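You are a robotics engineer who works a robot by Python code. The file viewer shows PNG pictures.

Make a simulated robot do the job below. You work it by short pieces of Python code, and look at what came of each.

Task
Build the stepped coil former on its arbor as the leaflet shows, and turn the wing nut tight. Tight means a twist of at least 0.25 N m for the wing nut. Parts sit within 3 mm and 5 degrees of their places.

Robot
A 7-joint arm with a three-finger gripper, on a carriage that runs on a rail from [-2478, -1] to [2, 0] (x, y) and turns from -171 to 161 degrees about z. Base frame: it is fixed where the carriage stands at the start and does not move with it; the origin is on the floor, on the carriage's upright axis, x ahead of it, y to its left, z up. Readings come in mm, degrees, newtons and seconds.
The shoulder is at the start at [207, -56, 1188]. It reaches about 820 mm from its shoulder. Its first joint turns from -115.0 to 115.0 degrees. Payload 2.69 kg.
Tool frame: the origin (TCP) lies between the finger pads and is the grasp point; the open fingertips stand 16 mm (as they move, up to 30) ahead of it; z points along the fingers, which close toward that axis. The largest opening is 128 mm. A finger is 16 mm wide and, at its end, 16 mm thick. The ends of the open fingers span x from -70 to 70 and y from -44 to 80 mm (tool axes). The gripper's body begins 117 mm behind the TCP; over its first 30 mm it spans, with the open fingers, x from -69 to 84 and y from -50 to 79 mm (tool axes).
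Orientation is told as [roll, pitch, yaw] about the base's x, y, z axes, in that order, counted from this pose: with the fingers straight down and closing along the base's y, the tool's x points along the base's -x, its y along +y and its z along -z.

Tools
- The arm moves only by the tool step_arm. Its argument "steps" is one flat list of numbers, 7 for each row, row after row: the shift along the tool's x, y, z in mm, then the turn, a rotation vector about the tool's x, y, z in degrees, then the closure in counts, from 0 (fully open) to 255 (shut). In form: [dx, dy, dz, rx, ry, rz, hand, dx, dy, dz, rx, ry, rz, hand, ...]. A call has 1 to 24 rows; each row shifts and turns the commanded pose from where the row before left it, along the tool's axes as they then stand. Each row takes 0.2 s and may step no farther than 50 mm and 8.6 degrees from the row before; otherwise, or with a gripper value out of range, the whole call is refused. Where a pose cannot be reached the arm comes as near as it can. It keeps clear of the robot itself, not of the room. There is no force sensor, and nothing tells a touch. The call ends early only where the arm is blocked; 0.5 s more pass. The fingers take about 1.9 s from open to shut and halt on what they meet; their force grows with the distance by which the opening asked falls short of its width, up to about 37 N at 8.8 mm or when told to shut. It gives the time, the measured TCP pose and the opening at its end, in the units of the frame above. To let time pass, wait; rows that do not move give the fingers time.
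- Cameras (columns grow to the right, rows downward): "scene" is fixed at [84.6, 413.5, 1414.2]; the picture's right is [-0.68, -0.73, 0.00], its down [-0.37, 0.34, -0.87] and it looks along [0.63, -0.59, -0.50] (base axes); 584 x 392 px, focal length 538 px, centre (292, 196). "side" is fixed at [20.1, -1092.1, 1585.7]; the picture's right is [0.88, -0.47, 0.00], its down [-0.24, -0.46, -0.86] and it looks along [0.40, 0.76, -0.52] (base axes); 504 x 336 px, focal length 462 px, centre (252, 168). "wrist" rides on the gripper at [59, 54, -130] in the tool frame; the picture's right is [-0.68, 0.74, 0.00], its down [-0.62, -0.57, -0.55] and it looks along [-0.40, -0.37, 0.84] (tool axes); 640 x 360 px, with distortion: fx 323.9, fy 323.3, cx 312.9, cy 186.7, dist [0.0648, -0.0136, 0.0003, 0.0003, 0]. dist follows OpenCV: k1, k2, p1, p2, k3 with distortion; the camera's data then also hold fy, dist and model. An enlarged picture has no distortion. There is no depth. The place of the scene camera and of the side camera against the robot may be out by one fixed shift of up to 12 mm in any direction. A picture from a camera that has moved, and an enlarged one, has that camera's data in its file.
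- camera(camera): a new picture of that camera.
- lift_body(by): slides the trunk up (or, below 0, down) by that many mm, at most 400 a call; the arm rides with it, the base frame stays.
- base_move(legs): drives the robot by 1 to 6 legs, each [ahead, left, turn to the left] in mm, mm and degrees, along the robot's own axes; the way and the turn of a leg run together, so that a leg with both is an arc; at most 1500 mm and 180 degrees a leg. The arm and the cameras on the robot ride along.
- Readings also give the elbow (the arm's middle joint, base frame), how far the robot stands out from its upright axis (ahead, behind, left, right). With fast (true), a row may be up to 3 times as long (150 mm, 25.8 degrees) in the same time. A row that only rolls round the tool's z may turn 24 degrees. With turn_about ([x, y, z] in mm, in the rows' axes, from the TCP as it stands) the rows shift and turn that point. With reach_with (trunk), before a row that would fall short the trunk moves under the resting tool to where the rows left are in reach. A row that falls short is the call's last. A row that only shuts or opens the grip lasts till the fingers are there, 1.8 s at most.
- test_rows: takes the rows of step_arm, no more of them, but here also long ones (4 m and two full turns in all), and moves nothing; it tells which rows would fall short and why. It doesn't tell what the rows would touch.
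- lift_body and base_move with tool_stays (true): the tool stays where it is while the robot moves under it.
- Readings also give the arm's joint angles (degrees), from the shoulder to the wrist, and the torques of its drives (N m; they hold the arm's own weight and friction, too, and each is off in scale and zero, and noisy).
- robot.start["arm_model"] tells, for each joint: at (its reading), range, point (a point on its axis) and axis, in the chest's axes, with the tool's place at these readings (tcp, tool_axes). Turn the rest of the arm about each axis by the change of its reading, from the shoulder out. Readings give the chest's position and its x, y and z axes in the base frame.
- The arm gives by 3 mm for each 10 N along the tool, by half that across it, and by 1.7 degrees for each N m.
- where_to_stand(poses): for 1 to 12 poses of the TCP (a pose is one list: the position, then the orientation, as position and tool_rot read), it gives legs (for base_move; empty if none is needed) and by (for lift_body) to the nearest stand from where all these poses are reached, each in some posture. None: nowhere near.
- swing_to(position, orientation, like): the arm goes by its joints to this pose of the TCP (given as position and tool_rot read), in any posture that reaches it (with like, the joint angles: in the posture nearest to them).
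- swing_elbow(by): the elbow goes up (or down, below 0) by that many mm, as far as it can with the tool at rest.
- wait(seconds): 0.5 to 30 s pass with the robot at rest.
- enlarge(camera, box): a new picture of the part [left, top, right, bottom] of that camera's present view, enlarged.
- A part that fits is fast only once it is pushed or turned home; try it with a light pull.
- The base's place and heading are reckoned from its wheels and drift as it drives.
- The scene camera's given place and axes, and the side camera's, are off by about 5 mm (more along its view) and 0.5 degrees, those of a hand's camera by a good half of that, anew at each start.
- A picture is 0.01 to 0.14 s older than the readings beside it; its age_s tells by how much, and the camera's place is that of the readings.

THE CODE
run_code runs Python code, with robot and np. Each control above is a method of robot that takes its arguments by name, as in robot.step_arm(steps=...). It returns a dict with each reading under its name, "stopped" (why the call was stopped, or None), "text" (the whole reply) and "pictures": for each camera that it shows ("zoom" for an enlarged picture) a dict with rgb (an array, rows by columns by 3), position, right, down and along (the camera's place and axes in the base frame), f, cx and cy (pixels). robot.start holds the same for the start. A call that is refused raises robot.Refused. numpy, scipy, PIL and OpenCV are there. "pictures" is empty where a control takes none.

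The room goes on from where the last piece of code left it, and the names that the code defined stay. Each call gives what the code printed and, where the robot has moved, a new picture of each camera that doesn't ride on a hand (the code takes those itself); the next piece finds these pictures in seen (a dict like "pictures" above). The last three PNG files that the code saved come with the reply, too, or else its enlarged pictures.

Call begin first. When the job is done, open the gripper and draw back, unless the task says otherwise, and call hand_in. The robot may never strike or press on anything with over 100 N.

Request:
begin()

```text
The code runs in /workdir/runs/start0.
time_s: 0.0
position: [310.5, -377.7, 1141.1]
tool_rot: [0.0, 0.0, 0.0]
opening: 127.9
joint angles: [20.7, 51.5, 15.3, 96.7, -22.9, 80.4, -95.1]
joint torques: [-0.45, -0.02, -9.0, -6.13, -0.08, 0.11, 0.11]
elbow: [240.3, -161.5, 1476.9]
trunk travel left (down, up): [-825.0, 165.0]
robot x, y, heading: [0.7, -1.9, -0.2]
stands out: [390.0, 2687.0, 231.0, 429.0]
chest position: [-1.4, -1.1, 1207.7]
chest axes: [[1.0, 0.0, 0.0], [0.0, 1.0, 0.0], [0.0, 0.0, 1.0]]
at 0 s; pictures: scene, side
```

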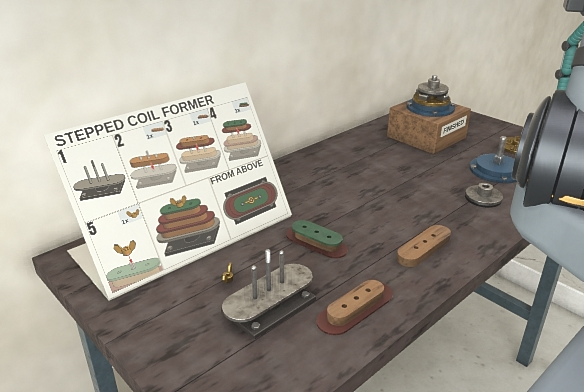

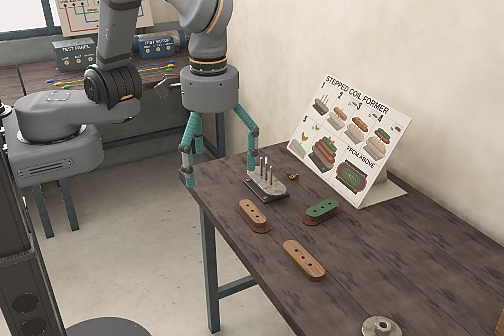

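```python
from PIL import Image
import json
print(robot.start.keys())
print(robot.start['arm_model'])
for k,v in robot.start['pictures'].items():
    print(k,{a:b for a,b in v.items() if a!='rgb'})
def save(p,name): Image.fromarray(np.asarray(p['rgb']).astype('uint8')).save(name)
r=robot.enlarge(camera='scene',box=[40,80,300,300]); save(r['pictures']['zoom'],'a.png'); print(r['text'])
r=robot.enlarge(camera='scene',box=[200,200,460,350]); save(r['pictures']['zoom'],'b.png')
r=robot.camera(camera='wrist'); save(r['pictures']['wrist'],'c.png')
print({a:b for a,b in r['pictures']['wrist'].items() if a!='rgb'})
```

```text
dict_keys(['stopped', 'text', 'time_s', 'position', 'tool_rot', 'opening', 'joint angles', 'joint torques', 'elbow', 'trunk travel left (down, up)', 'robot x, y, heading', 'stands out', 'chest position', 'chest axes', 'pictures', 'arm_model'])
{'at': [20.73, 51.5, 15.32, 96.72, -22.91, 80.39, -95.14], 'range': [[-112.0, 112.0], [-135.0, 135.0], [-18.0, 155.0], [2.0, 147.0], [-164.0, 164.0], [-164.0, 164.0], [-172.0, 172.0]], 'point': [[60.0, 0.0, -100.0], [206.8, -55.6, -20.0], [206.8, -55.6, 0.0], [240.3, -160.1, 267.7], [265.5, -238.5, 272.3], [310.3, -378.4, 212.8], [310.3, -378.4, 142.8]], 'axis': [[0.0, 0.0, -1.0], [0.0, 0.0, -1.0], [0.9523, 0.3052, 0.0], [0.9523, 0.3052, 0.0], [0.2829, -0.8827, -0.3754], [0.8624, -0.0776, -0.5002], [0.0, 0.0, -1.0]], 'slides': [False, False, False, False, False, False, False], 'tcp': [310.3, -378.4, -67.2], 'tool_axes': [[-1.0, 0.0, 0.0], [0.0, 1.0, 0.0], [0.0, 0.0, -1.0]]}
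scene {'position': array([  84.6,  413.5, 1414.2]), 'right': array([-0.6824, -0.731 ,  0.    ]), 'down': array([-0.366 ,  0.3416, -0.8657]), 'along': array([ 0.6328, -0.5907, -0.5006]), 'f': 538.5, 'cx': 292.0, 'cy': 196.0, 'age_s': 0.104}
wrist {'position': array([ 251. , -324. , 1270.5]), 'right': array([6.763e-01, 7.366e-01, 7.000e-04]), 'down': array([ 0.6158, -0.5659,  0.5482]), 'along': array([ 0.4042, -0.3703, -0.8364]), 'f': 323.9, 'cx': 312.9, 'cy': 186.7, 'fy': 323.3, 'dist': array([ 0.0648, -0.0136,  0.0003,  0.0003,  0.    ]), 'model': 'radial', 'age_s': 0.108}
side {'position': array([   20.1, -1092.1,  1585.7]), 'right': array([ 0.8821, -0.471 ,  0.    ]), 'down': array([-0.2436, -0.4562, -0.8559]), 'along': array([ 0.4031,  0.755 , -0.5172]), 'f': 461.6, 'cx': 252.0, 'cy': 168.0, 'age_s': 0.102}
1.78 times; it has an f, cx and cy of its own
{'position': array([ 251. , -324. , 1270.5]), 'right': array([6.763e-01, 7.366e-01, 7.000e-04]), 'down': array([ 0.6158, -0.5659,  0.5482]), 'along': array([ 0.4042, -0.3703, -0.8364]), 'f': 323.9, 'cx': 312.9, 'cy': 186.7, 'fy': 323.3, 'dist': array([ 0.0648, -0.0136,  0.0003,  0.0003,  0.    ]), 'model': 'radial', 'age_s': 0.108}
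at 0 s; pictures: a.png, b.png, c.png
```

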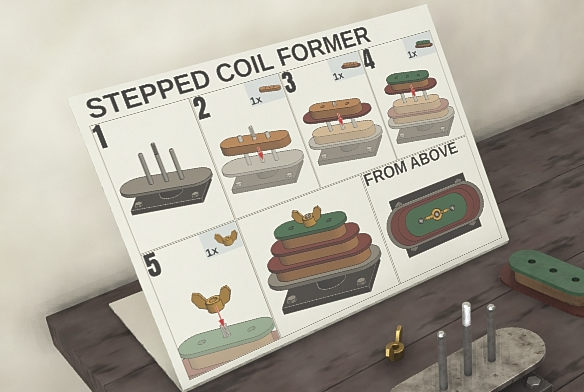

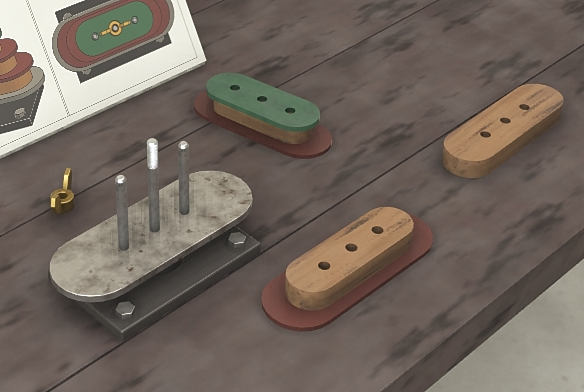

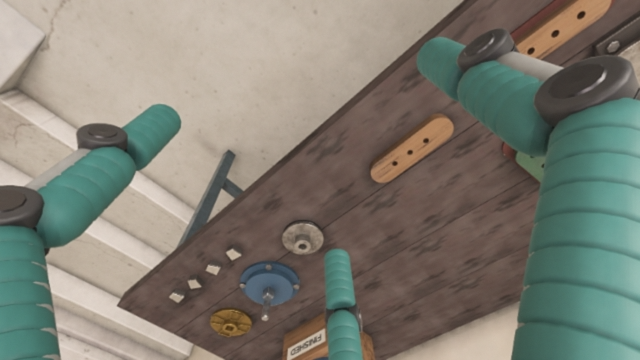

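```python
def zoom(cam,box,name):
    r=robot.enlarge(camera=cam,box=box); p=r['pictures']['zoom']; save(p,name); return p
p1=zoom('scene',[110,95,270,200],'a.png')
p2=zoom('scene',[145,155,295,265],'b.png')
p3=zoom('side',[280,70,420,210],'c.png')
```

```text
at 0 s; pictures: a.png, b.png, c.png
```

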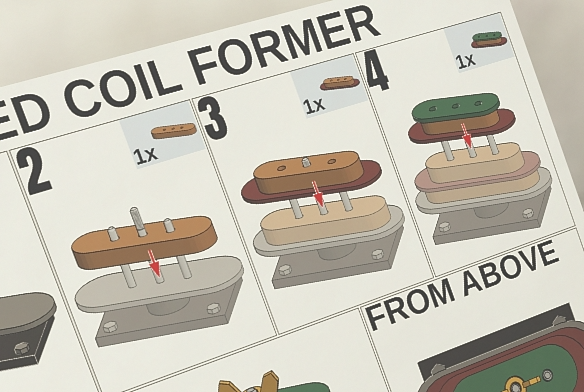

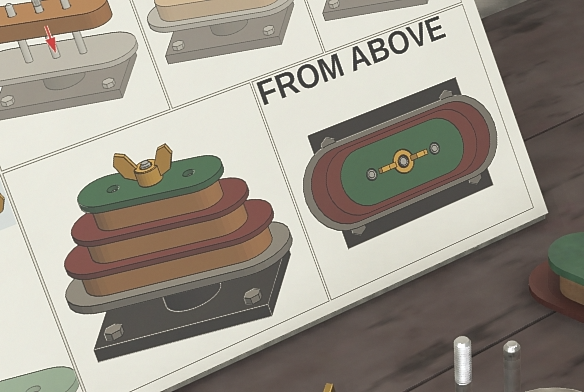

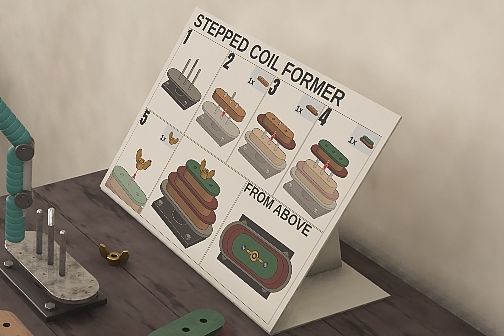

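```python
z1=zoom('scene',[210,240,330,340],'a.png')
z2=zoom('side',[230,145,320,235],'b.png')
z3=zoom('side',[230,190,350,290],'c.png')
for z in (z1,z2,z3): print(z['rgb'].shape,{a:b for a,b in z.items() if a!='rgb'})
```

```text
(392, 584, 3) {'position': array([  84.6,  413.5, 1414.2]), 'right': array([-0.6824, -0.731 ,  0.    ]), 'down': array([-0.366 ,  0.3416, -0.8657]), 'along': array([ 0.6328, -0.5907, -0.5006]), 'f': 2110.9, 'cx': 378.2, 'cy': -172.5, 'age_s': 0.104}
(336, 504, 3) {'position': array([   20.1, -1092.1,  1585.7]), 'right': array([ 0.8821, -0.471 ,  0.    ]), 'down': array([-0.2436, -0.4562, -0.8559]), 'along': array([ 0.4031,  0.755 , -0.5172]), 'f': 1723.2, 'cx': 166.1, 'cy': 85.9, 'age_s': 0.102}
(336, 504, 3) {'position': array([   20.1, -1092.1,  1585.7]), 'right': array([ 0.8821, -0.471 ,  0.    ]), 'down': array([-0.2436, -0.4562, -0.8559]), 'along': array([ 0.4031,  0.755 , -0.5172]), 'f': 1550.9, 'cx': 124.3, 'cy': -73.9, 'age_s': 0.102}
at 0 s; pictures: a.png, b.png, c.png
```

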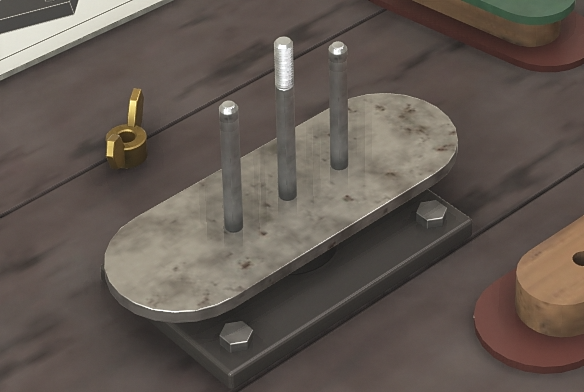

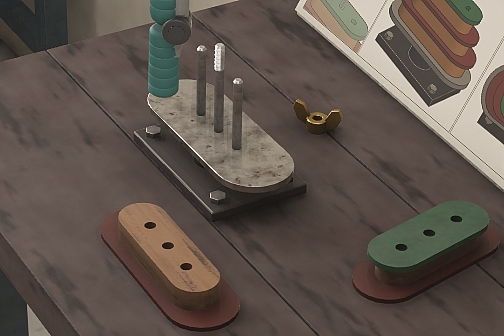

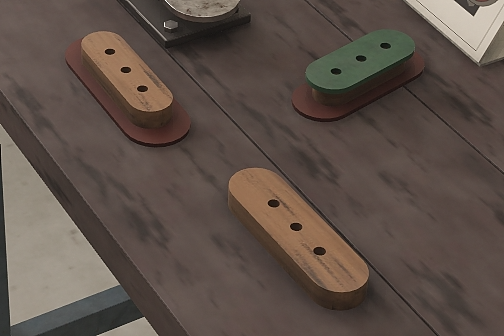

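```python
import cv2
from scipy.spatial.transform import Rotation as Rot
np.set_printoptions(precision=2,suppress=True,linewidth=160)
def ray(p,u,v):
    if 'dist' in p and p.get('dist') is not None:
        K=np.array([[p['f'],0,p['cx']],[0,p.get('fy',p['f']),p['cy']],[0,0,1.]])
        x,y=cv2.undistortPoints(np.array([[[u,v]]],float),K,np.array(p['dist'],float))[0,0]
    else:
        x=(u-p['cx'])/p['f']; y=(v-p['cy'])/p.get('fy',p['f'])
    d=np.array(p['along'])+x*np.array(p['right'])+y*np.array(p['down'])
    return np.array(p['position'],float),d/np.linalg.norm(d)
def tri(obs):
    A=np.zeros((3,3));b=np.zeros(3);rs=[]
    for p,u,v in obs:
        o,d=ray(p,u,v);M=np.eye(3)-np.outer(d,d);A+=M;b+=M@o;rs.append((o,M))
    X=np.linalg.solve(A,b)
    return X,[round(float(np.linalg.norm(M@(X-o))),2) for o,M in rs]
def onz(p,u,v,z):
    o,d=ray(p,u,v);return o+d*(z-o[2])/d[2]
def proj(p,X):
    d=np.array(X,float)-p['position'];c=np.array([d@p['right'],d@p['down'],d@p['along']])
    x,y=c[0]/c[2],c[1]/c[2]
    if p.get('dist') is not None:
        k1,k2,p1,p2,k3=p['dist'];r2=x*x+y*y;s=1+k1*r2+k2*r2*r2
        x,y=x*s+2*p1*x*y+p2*(r2+2*x*x),y*s+p1*(r2+2*y*y)+2*p2*x*y
    return np.array([p['f']*x+p['cx'],p.get('fy',p['f'])*y+p['cy']])
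print('pin tops')
for a,b in [((229,104),(202,47)),((283,40),(219,45)),((338,45),(238,80))]:
    print(tri([(z1,*a),(z2,*b)]))
print('pin base')
for a,b in [((233,228),(201,113)),((287,196),(219,130)),((339,165),(237,147))]:
    print(tri([(z1,*a),(z2,*b)]))
print('nut',tri([(z1,126,136),(z2,317,117)]))
z4=zoom('scene',[280,210,460,345],'a.png')
```

```text
pin tops
(array([631.13, -15.5 , 878.94]), [3.75, 3.75])
(array([630.48, -45.08, 896.45]), [4.26, 4.26])
(array([630.73, -75.58, 879.12]), [3.87, 3.87])
pin base
(array([631.3 , -14.69, 813.63]), [3.39, 3.39])
(array([631.45, -45.22, 813.68]), [3.34, 3.34])
(array([631.2 , -75.46, 814.25]), [3.3, 3.3])
nut (array([735.64, -35.38, 790.89]), [3.99, 3.99])
at 0 s; pictures: a.png
```

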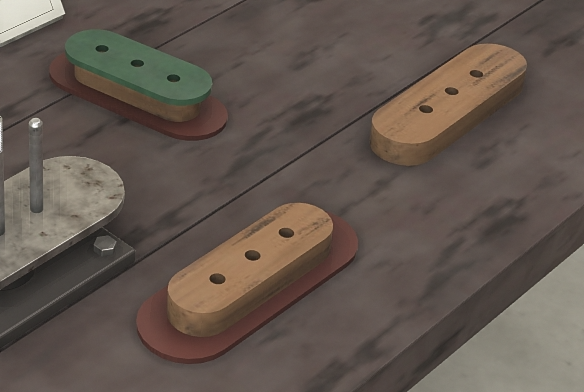

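```python
print('A wood')
for a,b in [((426,109),(273,203)),((451,91),(296,227)),((476,73),(320,251))]: print(tri([(z4,*a),(z3,*b)]))
print('B')
for a,b in [((217,279),(110,51)),((252,255),(126,70)),((286,233),(142,89))]: print(tri([(z4,*a),(z3,*b)]))
print('C')
for a,b in [((102,48),(385,45)),((137,63),(360,58)),((173,78),(336,71))]: print(tri([(z4,*a),(z3,*b)]))
print(robot.where_to_stand(poses=[[631,-45,950,0,0,0],[570,-380,810,0,0,0],[735,-35,790,0,0,0],[510,-130,810,0,0,0]]))
```

```text
A wood
(array([ 545.91, -351.64,  798.05]), [3.03, 3.03])
(array([ 546.84, -381.92,  797.79]), [3.15, 3.15])
(array([ 547.48, -412.31,  798.4 ]), [3.0, 3.0])
B
(array([ 526.72, -121.38,  800.08]), [2.97, 2.97])
(array([ 526.36, -151.91,  800.01]), [3.29, 3.29])
(array([ 525.52, -181.83,  800.1 ]), [3.27, 3.27])
C
(array([ 736.71, -233.13,  807.5 ]), [3.94, 3.94])
(array([ 706.98, -238.14,  807.07]), [4.01, 4.01])
(array([ 678.15, -243.77,  806.67]), [3.69, 3.69])
{'stopped': None, 'text': 'legs: None\nby: None', 'legs': None, 'by': None, 'pictures': {}}
at 0 s; pictures: scene, side
```

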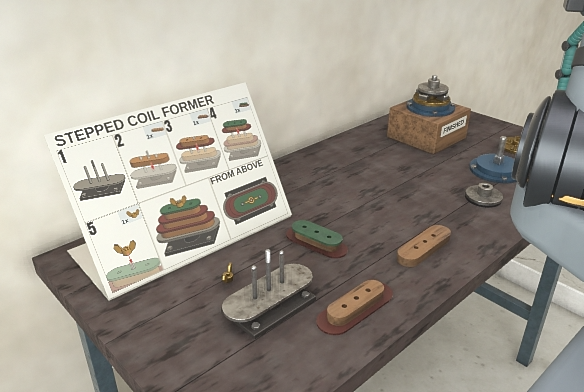

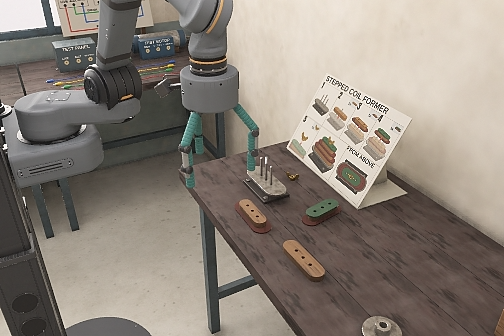

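```python
for P in [[631,-45,950],[631,-45,830],[547,-382,790],[735,-35,790],[735,-35,850],[725,-35,790],[526,-152,790],[707,-238,800],[707,-238,880]]:
    for yaw in (0,90,-90,180):
        r=robot.where_to_stand(poses=[P+[0,0,yaw]]); print(P,yaw,r['legs'],r['by'])
```

```text
[631, -45, 950] 0 [] 0.0
[631, -45, 950] 90 [] 0.0
[631, -45, 950] -90 [] 0.0
[631, -45, 950] 180 [] 0.0
[631, -45, 830] 0 [] 0.0
[631, -45, 830] 90 [] 0.0
[631, -45, 830] -90 [] 0.0
[631, -45, 830] 180 [] 0.0
[547, -382, 790] 0 [[0.0, 0.0, -15.0]] -100.0
[547, -382, 790] 90 [[0.0, 0.0, -15.0]] -100.0
[547, -382, 790] -90 [[0.0, 0.0, -15.0]] -100.0
[547, -382, 790] 180 [[0.0, 0.0, -15.0]] -100.0
[735, -35, 790] 0 None None
[735, -35, 790] 90 None None
[735, -35, 790] -90 None None
[735, -35, 790] 180 None None
[735, -35, 850] 0 None None
[735, -35, 850] 90 None None
[735, -35, 850] -90 None None
[735, -35, 850] 180 None None
[725, -35, 790] 0 [[0.0, 0.0, 15.0]] -100.0
[725, -35, 790] 90 [[0.0, 0.0, 15.0]] -100.0
[725, -35, 790] -90 [[0.0, 0.0, 15.0]] -100.0
[725, -35, 790] 180 [[0.0, 0.0, 15.0]] -100.0
[526, -152, 790] 0 [] 0.0
[526, -152, 790] 90 [] 0.0
[526, -152, 790] -90 [] 0.0
[526, -152, 790] 180 [] 0.0
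[707, -238, 800] 0 None None
[707, -238, 800] 90 None None
[707, -238, 800] -90 None None
[707, -238, 800] 180 None None
[707, -238, 880] 0 None None
[707, -238, 880] 90 None None
[707, -238, 880] -90 None None
[707, -238, 880] 180 None None
at 0 s; pictures: scene, side
```

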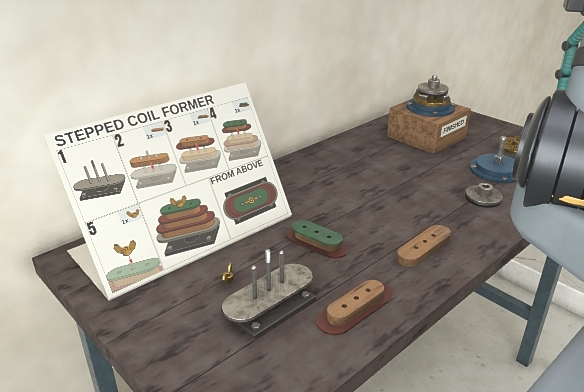

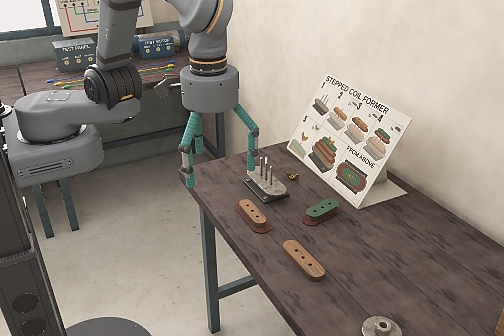

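```python
AM=robot.start['arm_model']
R0=np.diag([-1.,1,-1])
def Rof(rpy): return Rot.from_euler('xyz',rpy,degrees=True).as_matrix()@R0
def rpyof(R): return Rot.from_matrix(R@R0.T).as_euler('xyz',degrees=True)
def fk(q,chest=np.array([0,0,1207.7]),full=False):
    R=np.eye(3);t=np.zeros(3);pts=[];axs=[]
    for i in range(7):
        a=np.array(AM['axis'][i]);a=a/np.linalg.norm(a);p=np.array(AM['point'][i])
        pts.append(R@p+t+chest);axs.append(R@a)
        Ri=Rot.from_rotvec(a*np.radians(q[i]-AM['at'][i])).as_matrix()
        t=t+R@(p-Ri@p);R=R@Ri
    P=R@np.array(AM['tcp'])+t+chest; RR=R@np.array(AM['tool_axes']).T
    return (P,RR,pts,axs) if full else (P,RR)
from scipy.optimize import minimize, least_squares
lo=np.array(AM['range'])[:,0];hi=np.array(AM['range'])[:,1]
best=None
def f(q):
    P,R,pts,_=fk(np.r_[q,0,0,0],full=True);W=pts[5];return -np.hypot(W[0],W[1])
res=minimize(f,[0,0,80,10],bounds=list(zip(lo[:4],hi[:4])));print(res.x,res.fun,fk(np.r_[res.x,0,0,0],full=True)[2])
S={'last':robot.start,'P':np.array(robot.start['position'],float),'R':Rof(robot.start['tool_rot']),'h':0}
def rows_to(P,R,h=None,step=25.,astep=6.,P0=None,R0_=None,n=None):
    P0=S['P'] if P0 is None else P0; Ra=S['R'] if R0_ is None else R0_
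    h=S['h'] if h is None else h
    rv=Rot.from_matrix(Ra.T@R).as_rotvec();d=np.array(P,float)-P0
    if n is None: n=max(1,int(np.ceil(np.linalg.norm(d)/step-1e-9)),int(np.ceil(np.degrees(np.linalg.norm(rv))/astep-1e-9)))
    rows=[];Rc=Ra.copy();dR=Rot.from_rotvec(rv/n).as_matrix()
    for i in range(n):
        rows.append(list(Rc.T@d/n)+list(np.degrees(rv/n))+[h]);Rc=Rc@dR
    return rows
def show(r):
    print('t',r['time_s'],'pos',r['position'],'rot',r['tool_rot'],'open',r['opening'],'stop',r['stopped']);print('  q',r['joint angles'],'tq',r['joint torques'],'chest',r['chest position'])
def test(P,rpy):
    rows=rows_to(P,Rof(rpy),step=4000,astep=170);return robot.test_rows(steps=[float(x) for r in rows for x in r])['text']
print(test([550,-300,1000],[0,0,0]))
print(test([600,-100,1050],[0,0,0]))
```

```text
[-0.01  0.02 83.03 15.54] -742.0245517554818 [array([  60. ,    0. , 1107.7]), array([ 216.98,   -0.02, 1187.7 ]), array([ 216.98,   -0.02, 1207.7 ]), array([ 506.3 ,   -0.06, 1207.7 ]), array([ 585.31,   -0.  , 1231.36]), array([ 742.02,   -0.06, 1207.7 ]), array([ 811.24,   -0.07, 1197.26])]
every row is in reach
every row is in reach
at 0 s; pictures: scene, side
```

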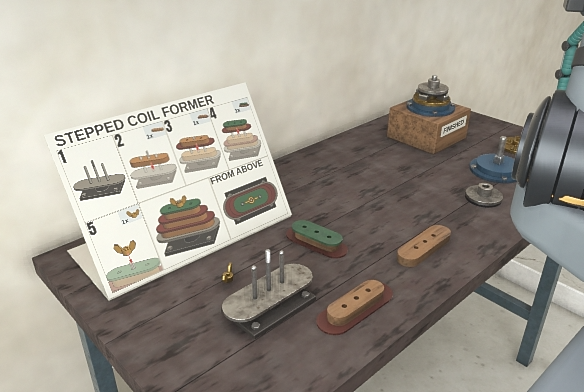

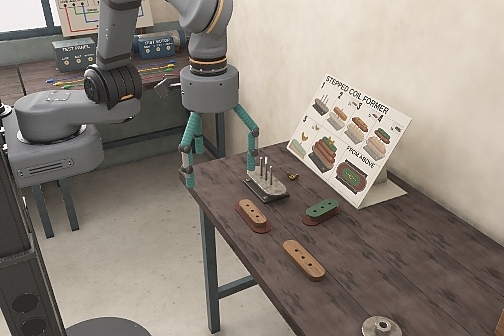

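```python
def send(rows,**kw):
    out=None
    for i in range(0,len(rows),24):
        out=robot.step_arm(steps=[float(x) for r in rows[i:i+24] for x in r],**kw)
        S['last']=out
        if out['stopped']: print('STOPPED',out['stopped']); break
    return out
def go(P,R=None,h=None,step=25.,astep=6.,verbose=True,n=None):
    R=S['R'] if R is None else (Rof(R) if np.ndim(R)==1 else R)
    P=np.array(P,float)
    rows=rows_to(P,R,h,step,astep,n=n)
    r=send(rows)
    if h is not None:S['h']=h
    if r['stopped']:
        S['P']=np.array(r['position'],float);S['R']=Rof(r['tool_rot']);print(r['text'])
    else: S['P']=P;S['R']=R
    if verbose: show(r);print('  err',np.array(r['position'])-P)
    return r
PICS={}
def wrist(name,sv=True):
    r=robot.camera(camera='wrist');p=r['pictures']['wrist'];p['tcp']=np.array(S['last']['position']);p['rot']=np.array(S['last']['tool_rot']);PICS[name]=p
    if sv: save(p,name+'.png')
    return p
r=go([520,-250,1050],[0,0,0]);print(r['text'])
wrist('w1')
r=go([600,-80,1020],[0,0,0])
wrist('w2')
```

```text
t 2.7 pos [519.9, -249.3, 1049.5] rot [0.0, 0.2, -0.1] open 127.9 stop None
  q [-0.7, 40.2, 32.0, 92.4, -17.9, 65.3, -57.1] tq [-1.0, 0.31, -11.85, -5.62, 0.01, 0.07, 0.07] chest [-1.3, -1.1, 1207.7]
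  err [-0.1  0.7 -0.5]
time_s: 2.7
position: [519.9, -249.3, 1049.5]
tool_rot: [0.0, 0.2, -0.1]
opening: 127.9
joint angles: [-0.7, 40.2, 32.0, 92.4, -17.9, 65.3, -57.1]
joint torques: [-1.0, 0.31, -11.85, -5.62, 0.01, 0.07, 0.07]
elbow: [357.6, -113.5, 1433.1]
joints allow a turn about the tool's z of: [240.0, -120.0]
trunk travel left (down, up): [-825.0, 165.0]
robot x, y, heading: [0.7, -1.9, -0.2]
stands out: [601.0, 2687.0, 231.0, 306.0]
chest position: [-1.3, -1.1, 1207.7]
chest axes: [[1.0, 0.0, -0.0001], [0.0, 1.0, 0.0], [0.0001, 0.0, 1.0]]
t 4.8 pos [598.8, -82.6, 1019.8] rot [-0.1, 0.1, -0.1] open 127.9 stop None
  q [-15.6, 33.3, 37.2, 90.8, -16.6, 60.9, -34.0] tq [0.08, 0.44, -12.56, -5.3, 0.01, 0.02, 0.06] chest [-1.4, -1.1, 1207.7]
  err [-1.2 -2.6 -0.2]
at 5 s; pictures: scene, side, w1.png, w2.png
```

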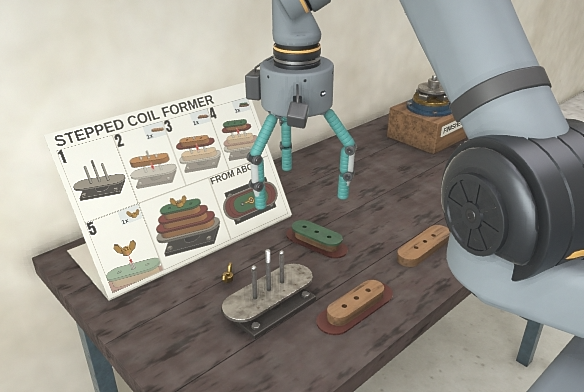

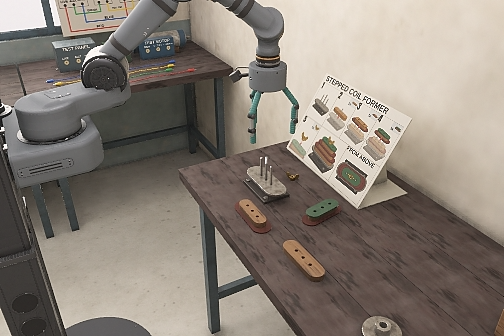

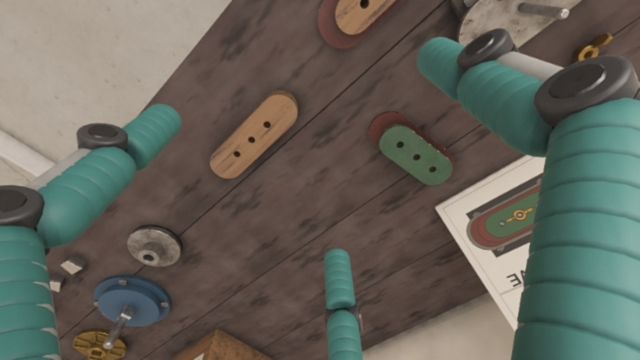

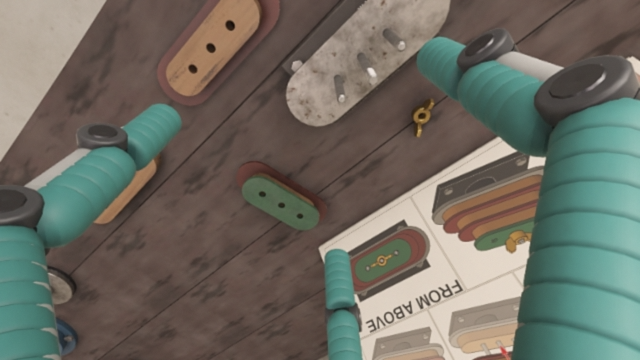

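```python
r=robot.wait(seconds=1);show(r);S['last']=r
def wz(box,name):
    p=zoom('wrist',box,name+'.png');p['tcp']=np.array(S['last']['position']);p['rot']=np.array(S['last']['tool_rot']);PICS[name]=p;return p
p=wz([270,0,470,150],'w2a');print(p['rgb'].shape,{a:b for a,b in p.items() if a!='rgb'})
p=wz([150,0,300,110],'w2b')
p=wz([220,150,340,240],'w2c')
r=send([[0,0,0,0,0,0,0]]);show(r)
r=send([[0,0,0,0,0,0,0]]);show(r)
```

```text
t 5.8 pos [598.3, -82.4, 1019.6] rot [0.0, 0.0, 0.0] open 127.9 stop None
  q [-15.7, 33.5, 37.1, 91.1, -16.3, 60.6, -34.1] tq [-0.42, -0.1, -12.28, -5.63, -0.03, 0.09, 0.09] chest [-1.4, -1.2, 1207.7]
(358, 640, 3) {'position': array([ 539.1,  -27.1, 1149.3]), 'right': array([0.68, 0.74, 0.  ]), 'down': array([ 0.62, -0.57,  0.55]), 'along': array([ 0.4 , -0.37, -0.84]), 'f': 788.7, 'cx': 183.6, 'cy': 446.5, 'age_s': 0.112, 'tcp': array([ 598.3,  -82.4, 1019.6]), 'rot': array([0., 0., 0.])}
t 6.1 pos [598.3, -82.4, 1019.6] rot [0.0, 0.0, 0.0] open 127.9 stop None
  q [-15.7, 33.5, 37.1, 91.1, -16.3, 60.6, -34.1] tq [-0.44, -0.05, -12.27, -5.62, -0.07, 0.1, 0.1] chest [-1.4, -1.1, 1207.7]
t 6.4 pos [598.3, -82.4, 1019.6] rot [0.0, 0.0, 0.0] open 127.9 stop None
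  q [-15.7, 33.5, 37.1, 91.1, -16.3, 60.6, -34.1] tq [-0.43, -0.07, -12.31, -5.58, -0.06, 0.09, 0.1] chest [-1.4, -1.1, 1207.7]
at 6 s; pictures: scene, side, w2a.png, w2b.png, w2c.png
```

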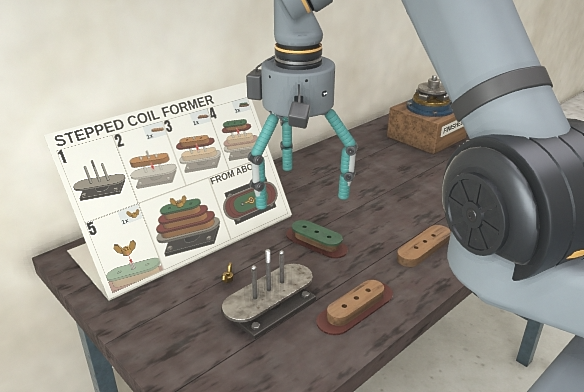

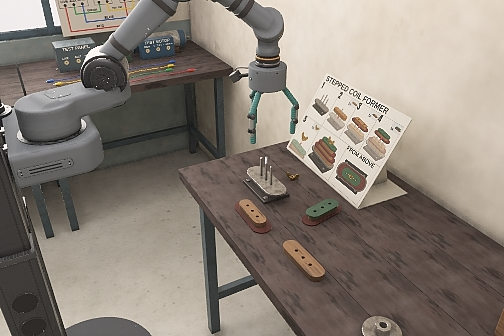

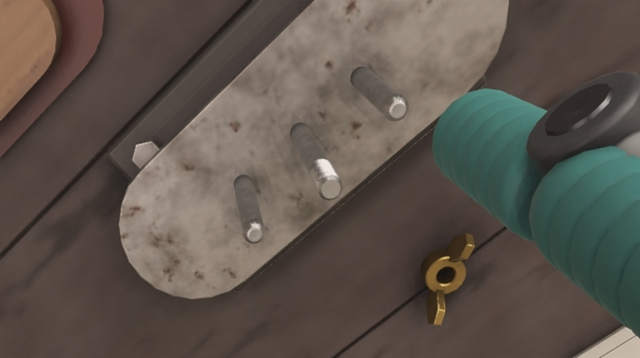

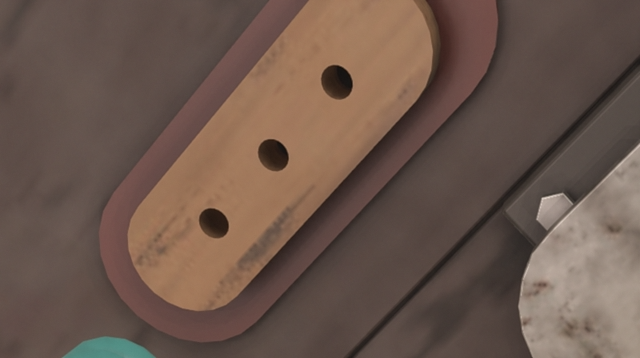

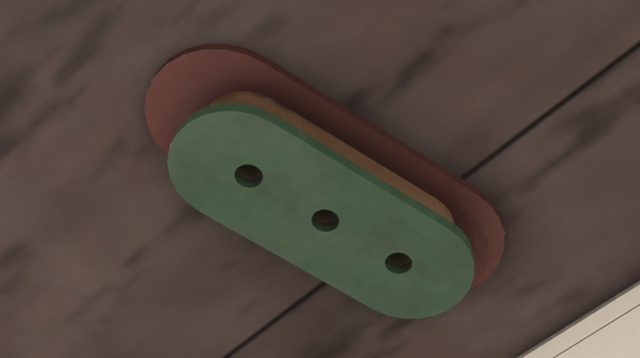

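```python
sc=robot.start['pictures']['scene'];sd=robot.start['pictures']['side']
for a,b in [((45,133),(327,74)),((247,83),(419,123)),((109,300),(287,148)),((292,216),(357,208))]: print(tri([(sc,*a),(sd,*b)]))
HOLES={'A0':[545.9,-351.6,798],'A1':[546.8,-381.9,798],'A2':[547.5,-412.3,798],'B0':[526.7,-121.4,800],'B1':[526.4,-151.9,800],'B2':[525.5,-181.8,800],'C0':[736.7,-233.1,807],'C1':[707,-238.1,807],'C2':[678.1,-243.8,807]}
print(onz(PICS['w2b'],337,82,800),onz(PICS['w2b'],273,155,800),onz(PICS['w2b'],214,223,800))
print(onz(PICS['w2c'],398,263,807),onz(PICS['w2c'],325,220,807),onz(PICS['w2c'],248,176,807))
print(onz(PICS['w2a'],398,106,879),onz(PICS['w2a'],330,187,896),onz(PICS['w2a'],254,233,879),onz(PICS['w2a'],446,275,790))
def wzoom(X,half=55,name=None,base=None):
    base=base or wrist('tmp',False)
    u,v=proj(base,X)
    w=half;h=half*9/16
    u=np.clip(u,w,640-w);v=np.clip(v,h,360-h)
    r=robot.enlarge(camera='wrist',box=[int(u-w),int(v-h),int(u+w),int(v+h)]);p=r['pictures']['zoom']
    p['tcp']=np.array(S['last']['position']);p['rot']=np.array(S['last']['tool_rot'])
    if name: PICS[name]=p;save(p,name+'.png')
    return p
def find_hole(p,X,rad=5.,search=8.,dbg=None):
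    g=np.asarray(p['rgb']).astype(np.float32).mean(2);g=cv2.GaussianBlur(g,(0,0),0.8)
    c=proj(p,X);s=p['f']/np.linalg.norm(np.array(X)-p['position'])
    yy,xx=np.mgrid[:g.shape[0],:g.shape[1]]
    m=(xx-c[0])**2+(yy-c[1])**2<((rad+search)*s)**2
    if m.sum()<50: return None
    top=np.percentile(g[m],65);dark=np.percentile(g[m],2)
    th=dark+0.62*(top-dark)
    b=((g<th)).astype('uint8')
    n,lab,st,ce=cv2.connectedComponentsWithStats(b)
    best=None
    for i in range(1,n):
        a=st[i,4]/(np.pi*(rad*s)**2)
        d=np.linalg.norm(ce[i]-c)/s
        if 0.45<a<1.5 and d<search and (best is None or d<best[0]): best=(d,i)
    if best is None: return None
    cs,_=cv2.findContours((lab==best[1]).astype('uint8'),cv2.RETR_EXTERNAL,cv2.CHAIN_APPROX_NONE)
    e=cv2.fitEllipse(max(cs,key=len))
    if dbg is not None: cv2.ellipse(dbg,e,(0,255,255),1)
    return np.array(e[0]),(e[1][0]+1)/s,(e[1][1]+1)/s
for nm,keys in (('w2b',['B0','B1','B2']),('w2c',['C0','C1','C2'])):
    d=np.array(PICS[nm]['rgb']).astype('uint8').copy()
    for k in keys: print(k,find_hole(PICS[nm],HOLES[k],dbg=d))
    Image.fromarray(d).save(nm+'d.png')
```

```text
(array([ 978.42,  144.61, 1044.06]), [8.5, 8.5])
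(array([ 975.64, -288.01, 1037.02]), [6.03, 6.03])
(array([831.74, 152.32, 780.52]), [4.08, 4.08])
(array([ 811.84, -266.98,  785.42]), [2.34, 2.34])
[ 517.95 -114.23  800.  ] [ 517.7  -144.18  800.  ] [ 517.59 -173.87  800.  ]
[ 727.32 -222.89  807.  ] [ 698.05 -228.1   807.  ] [ 668.95 -233.73  807.  ]
[620.46  -8.   879.  ] [620.75 -38.55 896.  ] [620.99 -68.27 879.  ] [725.63 -27.44 790.  ]
B0 None
B1 None
B2 None
C0 None
C1 None
C2 None
at 6 s; pictures: w2bd.png, w2cd.png
```

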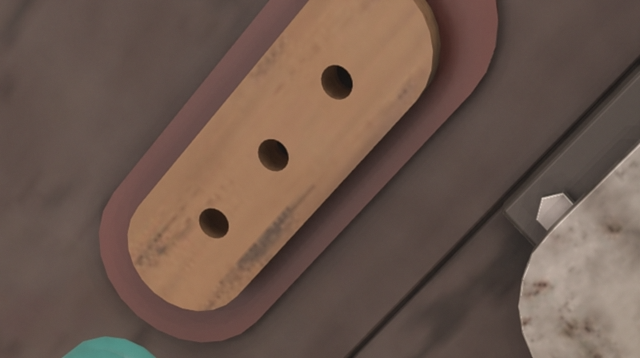

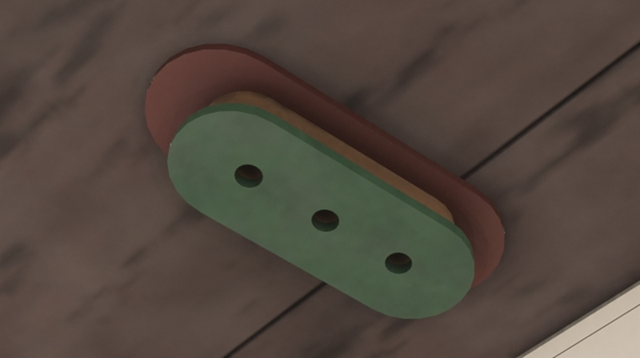

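```python
for k in HOLES: HOLES[k]=np.array(HOLES[k])+[-9,8.5,0]
OBS=[]
def collect(keys,half=60,tag=None,search=8):
    base=wrist('tmp',False)
    out=[]
    for k in keys:
        u,v=proj(base,HOLES[k])
        if not(10<u<630 and 10<v<350): continue
        p=wzoom(HOLES[k],half=half,base=base)
        d=np.array(p['rgb']).astype('uint8').copy()
        f=find_hole(p,HOLES[k],dbg=d,search=search)
        if f is None: print(k,'none');continue
        OBS.append((k,{a:b for a,b in p.items() if a!='rgb'},f[0]));out.append(d)
        print(k,onz(p,*f[0],HOLES[k][2]),round(f[1],2),round(f[2],2))
    return out
o=collect(['B0','B1','B2','C0','C1','C2'])
def settle():
    r=robot.wait(seconds=0.5);S['last']=r;return r
ims=[o[1],o[4]]
for P,yaw in [([520,-150,930],0),([520,-150,930],-70),([520,-150,930],70),([520,-150,930],140)]:
    print(test(P,[0,0,yaw]))
    go(P,[0,0,yaw],astep=8);settle()
    o=collect(['B0','B1','B2']);ims.append(o[1])
Image.fromarray(np.vstack([np.hstack(ims[0:2]),np.hstack(ims[2:4]),np.hstack(ims[4:6])])).save('m.png') if len({i.shape for i in ims})==1 else print([i.shape for i in ims])
wrist('w3');
```

```text
B0 [ 517.88 -114.17  800.  ] 10.16 12.01
B1 [ 517.7  -144.03  800.  ] 9.8 11.8
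B2 [ 517.52 -173.86  800.  ] 9.48 11.69
C0 [ 727.34 -222.66  807.  ] 7.19 9.27
C1 [ 698.16 -228.05  807.  ] 7.35 9.33
C2 [ 668.95 -233.44  807.  ] 7.54 9.45
every row is in reach
t 8.1 pos [520.6, -152.2, 929.6] rot [0.1, 0.0, 0.0] open 127.9 stop None
  q [-16.2, 48.5, 42.8, 107.5, -8.7, 34.5, -41.3] tq [-0.69, -0.35, -12.13, -4.45, -0.15, 0.17, 0.16] chest [-0.6, 1.2, 1206.1]
  err [ 0.6 -2.2 -0.4]
B0 [ 516.74 -114.17  800.  ] 9.95 10.61
B1 [ 516.6  -144.17  800.  ] 9.69 9.77
B2 [ 516.46 -174.15  800.  ] 9.02 9.7
every row is in reach
t 10.8 pos [519.5, -151.4, 928.5] rot [0.1, 0.4, -70.4] open 127.9 stop None
  q [-22.9, 57.2, 44.5, 103.3, -9.3, 37.6, 26.1] tq [-0.11, -0.27, -12.54, -4.49, -0.08, 0.1, 0.06] chest [-0.6, 0.9, 1206.1]
  err [-0.5 -1.4 -1.5]
B0 [ 519.75 -113.75  800.  ] 10.07 10.76
B1 [ 519.57 -143.68  800.  ] 9.68 9.71
B2 [ 519.37 -173.58  800.  ] 8.94 9.49
every row is in reach
t 15.3 pos [519.8, -150.9, 928.8] rot [-0.2, 0.0, 70.3] open 127.9 stop None
  q [-7.8, 37.5, 40.8, 113.2, -7.4, 29.8, -107.8] tq [-0.23, -0.07, -11.08, -3.74, -0.02, 0.03, 0.15] chest [-0.5, 0.1, 1209.0]
  err [-0.2 -0.9 -1.2]
B0 [ 517.48 -115.77  800.  ] 9.06 9.74
B1 [ 517.33 -145.61  800.  ] 9.51 9.62
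B2 [ 517.17 -175.41  800.  ] 9.57 10.16
every row is in reach
t 18.0 pos [520.3, -151.0, 929.7] rot [0.1, 0.0, 140.3] open 127.9 stop None
  q [3.1, 22.1, 39.2, 117.0, -7.1, 27.5, -172.2] tq [-0.13, -0.32, -11.21, -3.34, 0.02, 0.0, 0.07] chest [-0.4, -0.0, 1209.0]
  err [ 0.3 -1.  -0.3]
B0 [ 520.78 -116.36  800.  ] 8.78 9.44
B1 [ 520.64 -146.2   800.  ] 9.5 9.61
B2 [ 520.47 -176.1   800.  ] 9.98 10.45
at 18 s; pictures: scene, side, m.png, w3.png
```

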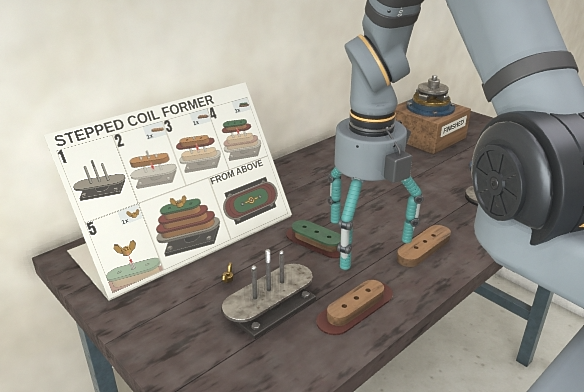

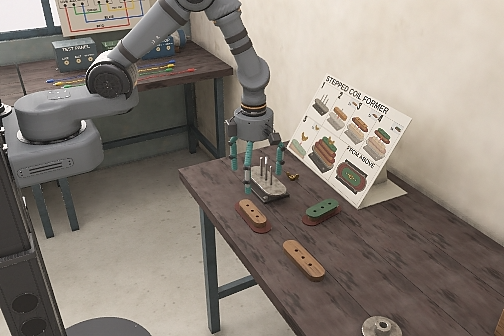

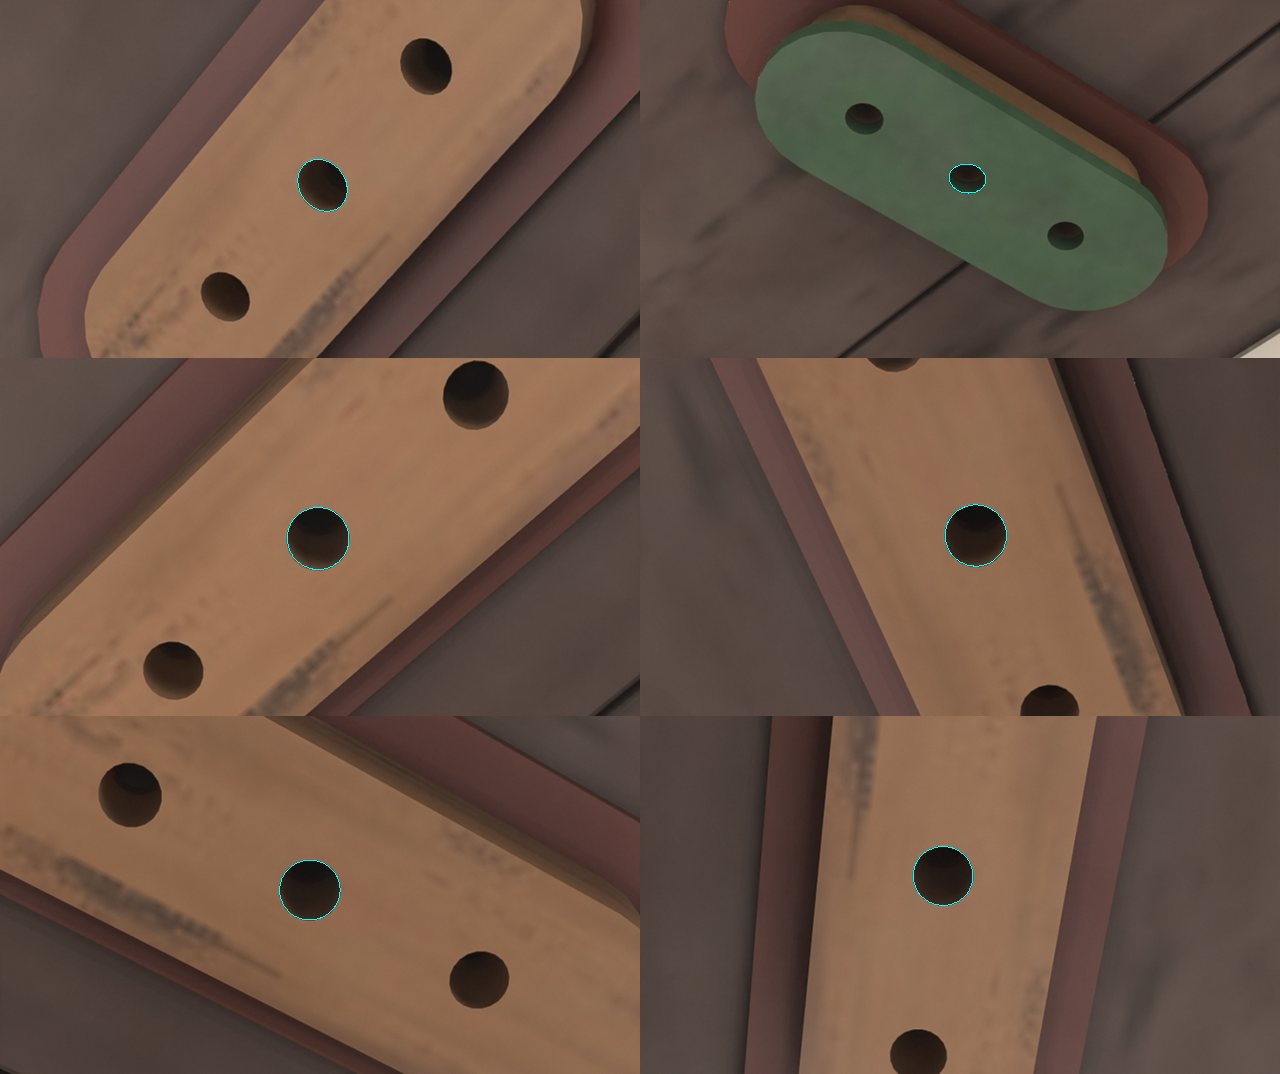

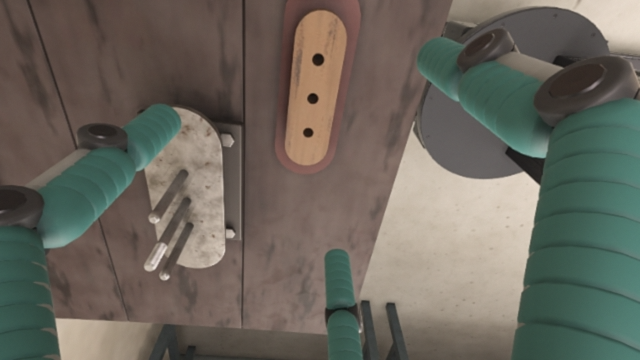

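```python
def view(P,rpy,keys,half=60):
    t=test(P,rpy)
    if 'every row is in reach' not in t: print('skip',P,rpy,t);return
    go(P,rpy,astep=8,verbose=False);r=settle();print(r['position'],r['tool_rot'],r['robot x, y, heading'],r['chest position'])
    return collect(keys,half=half)
B=['B0','B1','B2']
view([510,-160,860],[0,0,120],B)
view([510,-160,860],[0,0,45],B)
view([505,-145,860],[0,0,-30],B)
view([505,-145,860],[0,0,-110],B)
view([505,-150,890],[20,0,-45],B)
view([505,-150,890],[-20,0,-45],B)
view([505,-150,890],[0,-20,0],B)
view([505,-150,890],[0,15,0],B)
view([490,-110,900],[0,0,0],B)
```

```text
[509.2, -160.4, 860.1] [-0.1, 0.2, 119.9] [0.7, -1.9, -0.2] [-0.5, 0.1, 1209.0]
B0 [ 519.63 -117.2   800.  ] 7.83 9.35
B1 [ 519.49 -147.08  800.  ] 8.44 9.41
B2 [ 519.33 -177.    800.  ] 9.27 9.69
[509.5, -162.4, 858.8] [0.0, -0.1, 45.0] [0.7, -1.9, -0.2] [-0.4, 0.1, 1209.0]
B0 [ 516.73 -115.88  800.  ] 8.52 9.88
B1 [ 516.56 -145.85  800.  ] 8.58 9.42
B2 [ 516.35 -175.77  800.  ] 8.55 9.41
[503.8, -145.0, 859.7] [0.2, -0.1, -30.0] [0.7, -1.9, -0.2] [-0.1, 0.6, 1210.1]
B0 [ 516.15 -113.42  800.  ] 9.41 10.04
B1 [ 515.97 -143.38  800.  ] 8.65 9.49
B2 [ 515.77 -173.31  800.  ] 7.9 9.31
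[503.8, -147.3, 859.5] [0.1, 0.0, -110.1] [0.7, -1.9, -0.2] [0.3, 0.7, 1216.7]
B0 [ 519.79 -112.51  800.  ] 9.58 10.15
B1 [ 519.6  -142.47  800.  ] 9.31 9.59
B2 [ 519.36 -172.44  800.  ] 8.76 9.79
[505.4, -152.2, 888.4] [19.9, -0.2, -44.9] [0.7, -1.9, -0.2] [0.2, 0.8, 1216.7]
B0 [ 518.66 -113.24  800.  ] 9.48 10.06
B1 [ 518.49 -143.15  800.  ] 9.05 9.41
B2 [ 518.34 -173.07  800.  ] 8.62 9.28
[504.4, -151.5, 890.3] [-19.9, 0.3, -45.1] [0.7, -1.9, -0.2] [0.2, 0.6, 1216.7]
B0 [ 517.36 -114.23  800.  ] 10.45 10.96
B1 [ 517.19 -144.17  800.  ] 9.14 9.94
B2 [ 517.01 -174.03  800.  ] 7.97 9.59
[505.9, -152.6, 890.7] [0.0, -20.2, 0.0] [0.7, -1.9, -0.2] [0.2, 0.8, 1216.7]
B0 [ 517.78 -115.    800.  ] 8.95 10.44
B1 [ 517.61 -145.07  800.  ] 8.52 9.72
B2 [ 517.42 -175.11  800.  ] 7.93 9.6
[505.3, -151.7, 888.9] [5.4, 13.0, 1.7] [0.7, -1.9, -0.2] [0.6, 0.7, 1169.5]
B0 [ 516.87 -112.65  800.  ] 9.52 9.96
B1 [ 516.62 -142.58  800.  ] 9.17 9.41
B2 [ 516.37 -172.5   800.  ] 8.73 9.28
skip [490, -110, 900] [0, 0, 0] would fall short: row 1 (row 1: joint 5, 7 at its end (1 is at the shoulder); short by 44.0 mm and 16.0 degrees; another posture of the arm reaches the last pose; with reach_with the robot looks for a place from which the rows are in reach)
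at 41 s; pictures: scene, side, 156_zoom.png, 157_zoom.png, 158_zoom.png
```

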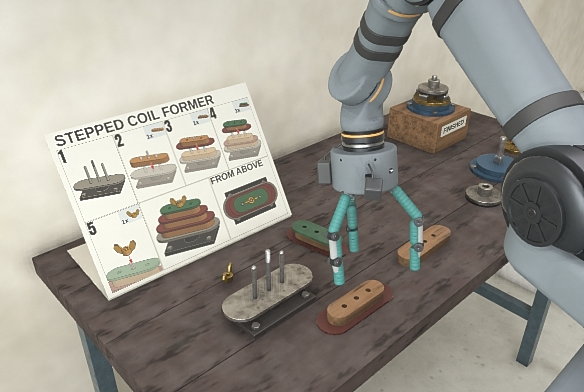

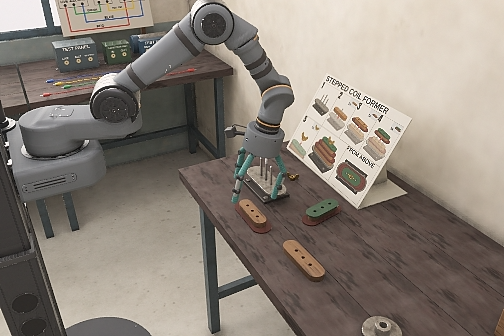

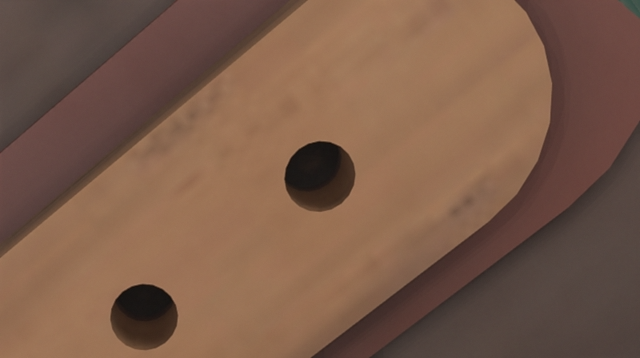

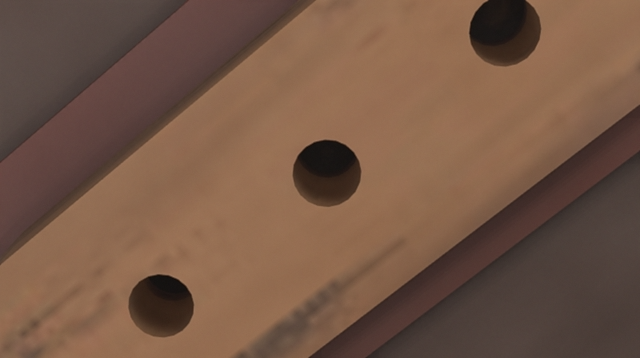

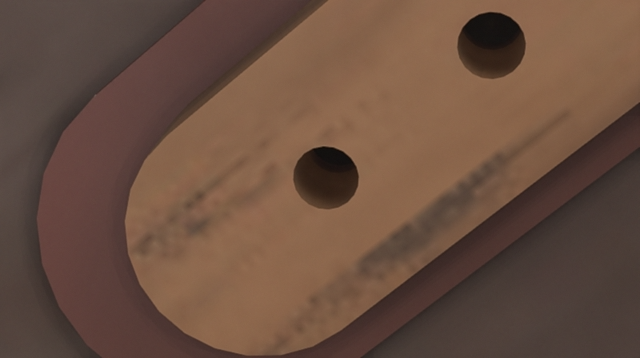

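```python
r=settle();print(r['text'])
def camR(p): return np.array([p['right'],p['down'],p['along']],float).T
def corr(p,x):
    q=dict(p);Rc=camR(p);U,_,Vt=np.linalg.svd(Rc);Rc=U@Vt
    q['position']=np.array(p['position'])+Rc@x[:3]
    Rn=Rc@Rot.from_rotvec(np.radians(x[3:6])).as_matrix()
    q['right'],q['down'],q['along']=Rn[:,0],Rn[:,1],Rn[:,2]
    return q
def fit(OBS):
    keys=sorted({o[0] for o in OBS})
    def res(x):
        out=[]
        for k,p,uv in OBS:
            X=x[6+3*keys.index(k):9+3*keys.index(k)];q=corr(p,x)
            out+=list((proj(q,X)-uv)/q['f']*np.linalg.norm(X-q['position']))
        out+=list(x[:3]/3*0.4)+list(x[3:6]/0.3*0.4)
        return np.array(out)
    x0=np.r_[np.zeros(6),np.concatenate([HOLES[k] for k in keys])]
    s=least_squares(res,x0);e=s.fun[:-6].reshape(-1,2)
    print('cal',s.x[:6],'rms',np.sqrt((e**2).mean()))
    for i,k in enumerate(keys): print(k,s.x[6+3*i:9+3*i])
    return s.x,e,keys
OB=[o for o in OBS if o[0][0]=='B']
x,e,keys=fit(OB)
for o,ee in zip(OB,e):
    if o[0]=='B1': print(o[1]['tcp'],o[1]['rot'],ee,onz(corr(o[1],x),*o[2],x[11])-x[9:12])
```

```text
time_s: 41.5
position: [505.0, -152.1, 889.1]
tool_rot: [5.4, 13.0, 1.7]
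opening: 127.9
joint angles: [21.3, -2.8, 46.3, 102.6, -165.0, -52.8, 173.6]
joint torques: [-0.4, 0.0, -11.93, -3.78, -0.05, -0.31, 0.13]
elbow: [426.8, -130.4, 1342.1]
trunk travel left (down, up): [-786.0, 204.0]
robot x, y, heading: [0.7, -1.9, -0.2]
stands out: [624.0, 2687.0, 231.0, 230.0]
chest position: [0.5, 0.5, 1169.5]
chest axes: [[1.0, 0.0, 0.0], [0.0, 1.0, 0.0], [0.0, 0.0, 1.0]]
cal [ 2.83  2.35 -1.97 -0.13 -0.51  0.2 ] rms 0.5899225310127629
B0 [ 519.18 -114.74  802.18]
B1 [ 518.79 -144.78  802.23]
B2 [ 518.38 -174.81  802.27]
[ 598.3  -82.4 1019.6] [0. 0. 0.] [0.29 0.19] [-0.27 -0.06  0.  ]
[ 520.5 -152.2  929.5] [0. 0. 0.] [0.24 0.29] [-0.36  0.02  0.  ]
[ 519.6 -151.4  928.7] [  0.    0.1 -70.1] [-1.14 -0.42] [ 0.84 -0.79  0.  ]
[ 519.8 -151.   928.7] [-0.4 -0.1 70.2] [-0.76 -0.09] [-0.26  0.69  0.  ]
[ 520.2 -151.   929.8] [  0.    0.  139.8] [ 0.99 -0.14] [0.93 0.26 0.  ]
[ 509.2 -160.4  860.1] [ -0.1   0.2 119.9] [0.21 0.3 ] [ 0.12 -0.37  0.  ]
[ 509.5 -162.4  858.8] [ 0.  -0.1 45. ] [-0.16  0.41] [-0.45  0.13  0.  ]
[ 503.8 -145.   859.7] [  0.2  -0.1 -30. ] [1.13 0.36] [-1.18  0.04  0.  ]
[ 503.8 -147.3  859.5] [   0.1    0.  -110.1] [0.43 0.12] [-0.08  0.43  0.  ]
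[ 505.4 -152.2  888.4] [ 19.9  -0.2 -44.9] [-0.   -0.53] [-0.   -0.52  0.  ]
[ 504.4 -151.5  890.3] [-19.9   0.3 -45.1] [-0.31 -0.62] [ 0.36 -0.57  0.  ]
[ 505.9 -152.6  890.7] [  0.  -20.2   0. ] [ 0.44 -0.59] [ 0.13 -0.7   0.  ]
[ 505.3 -151.7  888.9] [ 5.4 13.   1.7] [-1.32  0.77] [0.24 1.49 0.  ]
at 41 s; pictures: scene, side
```

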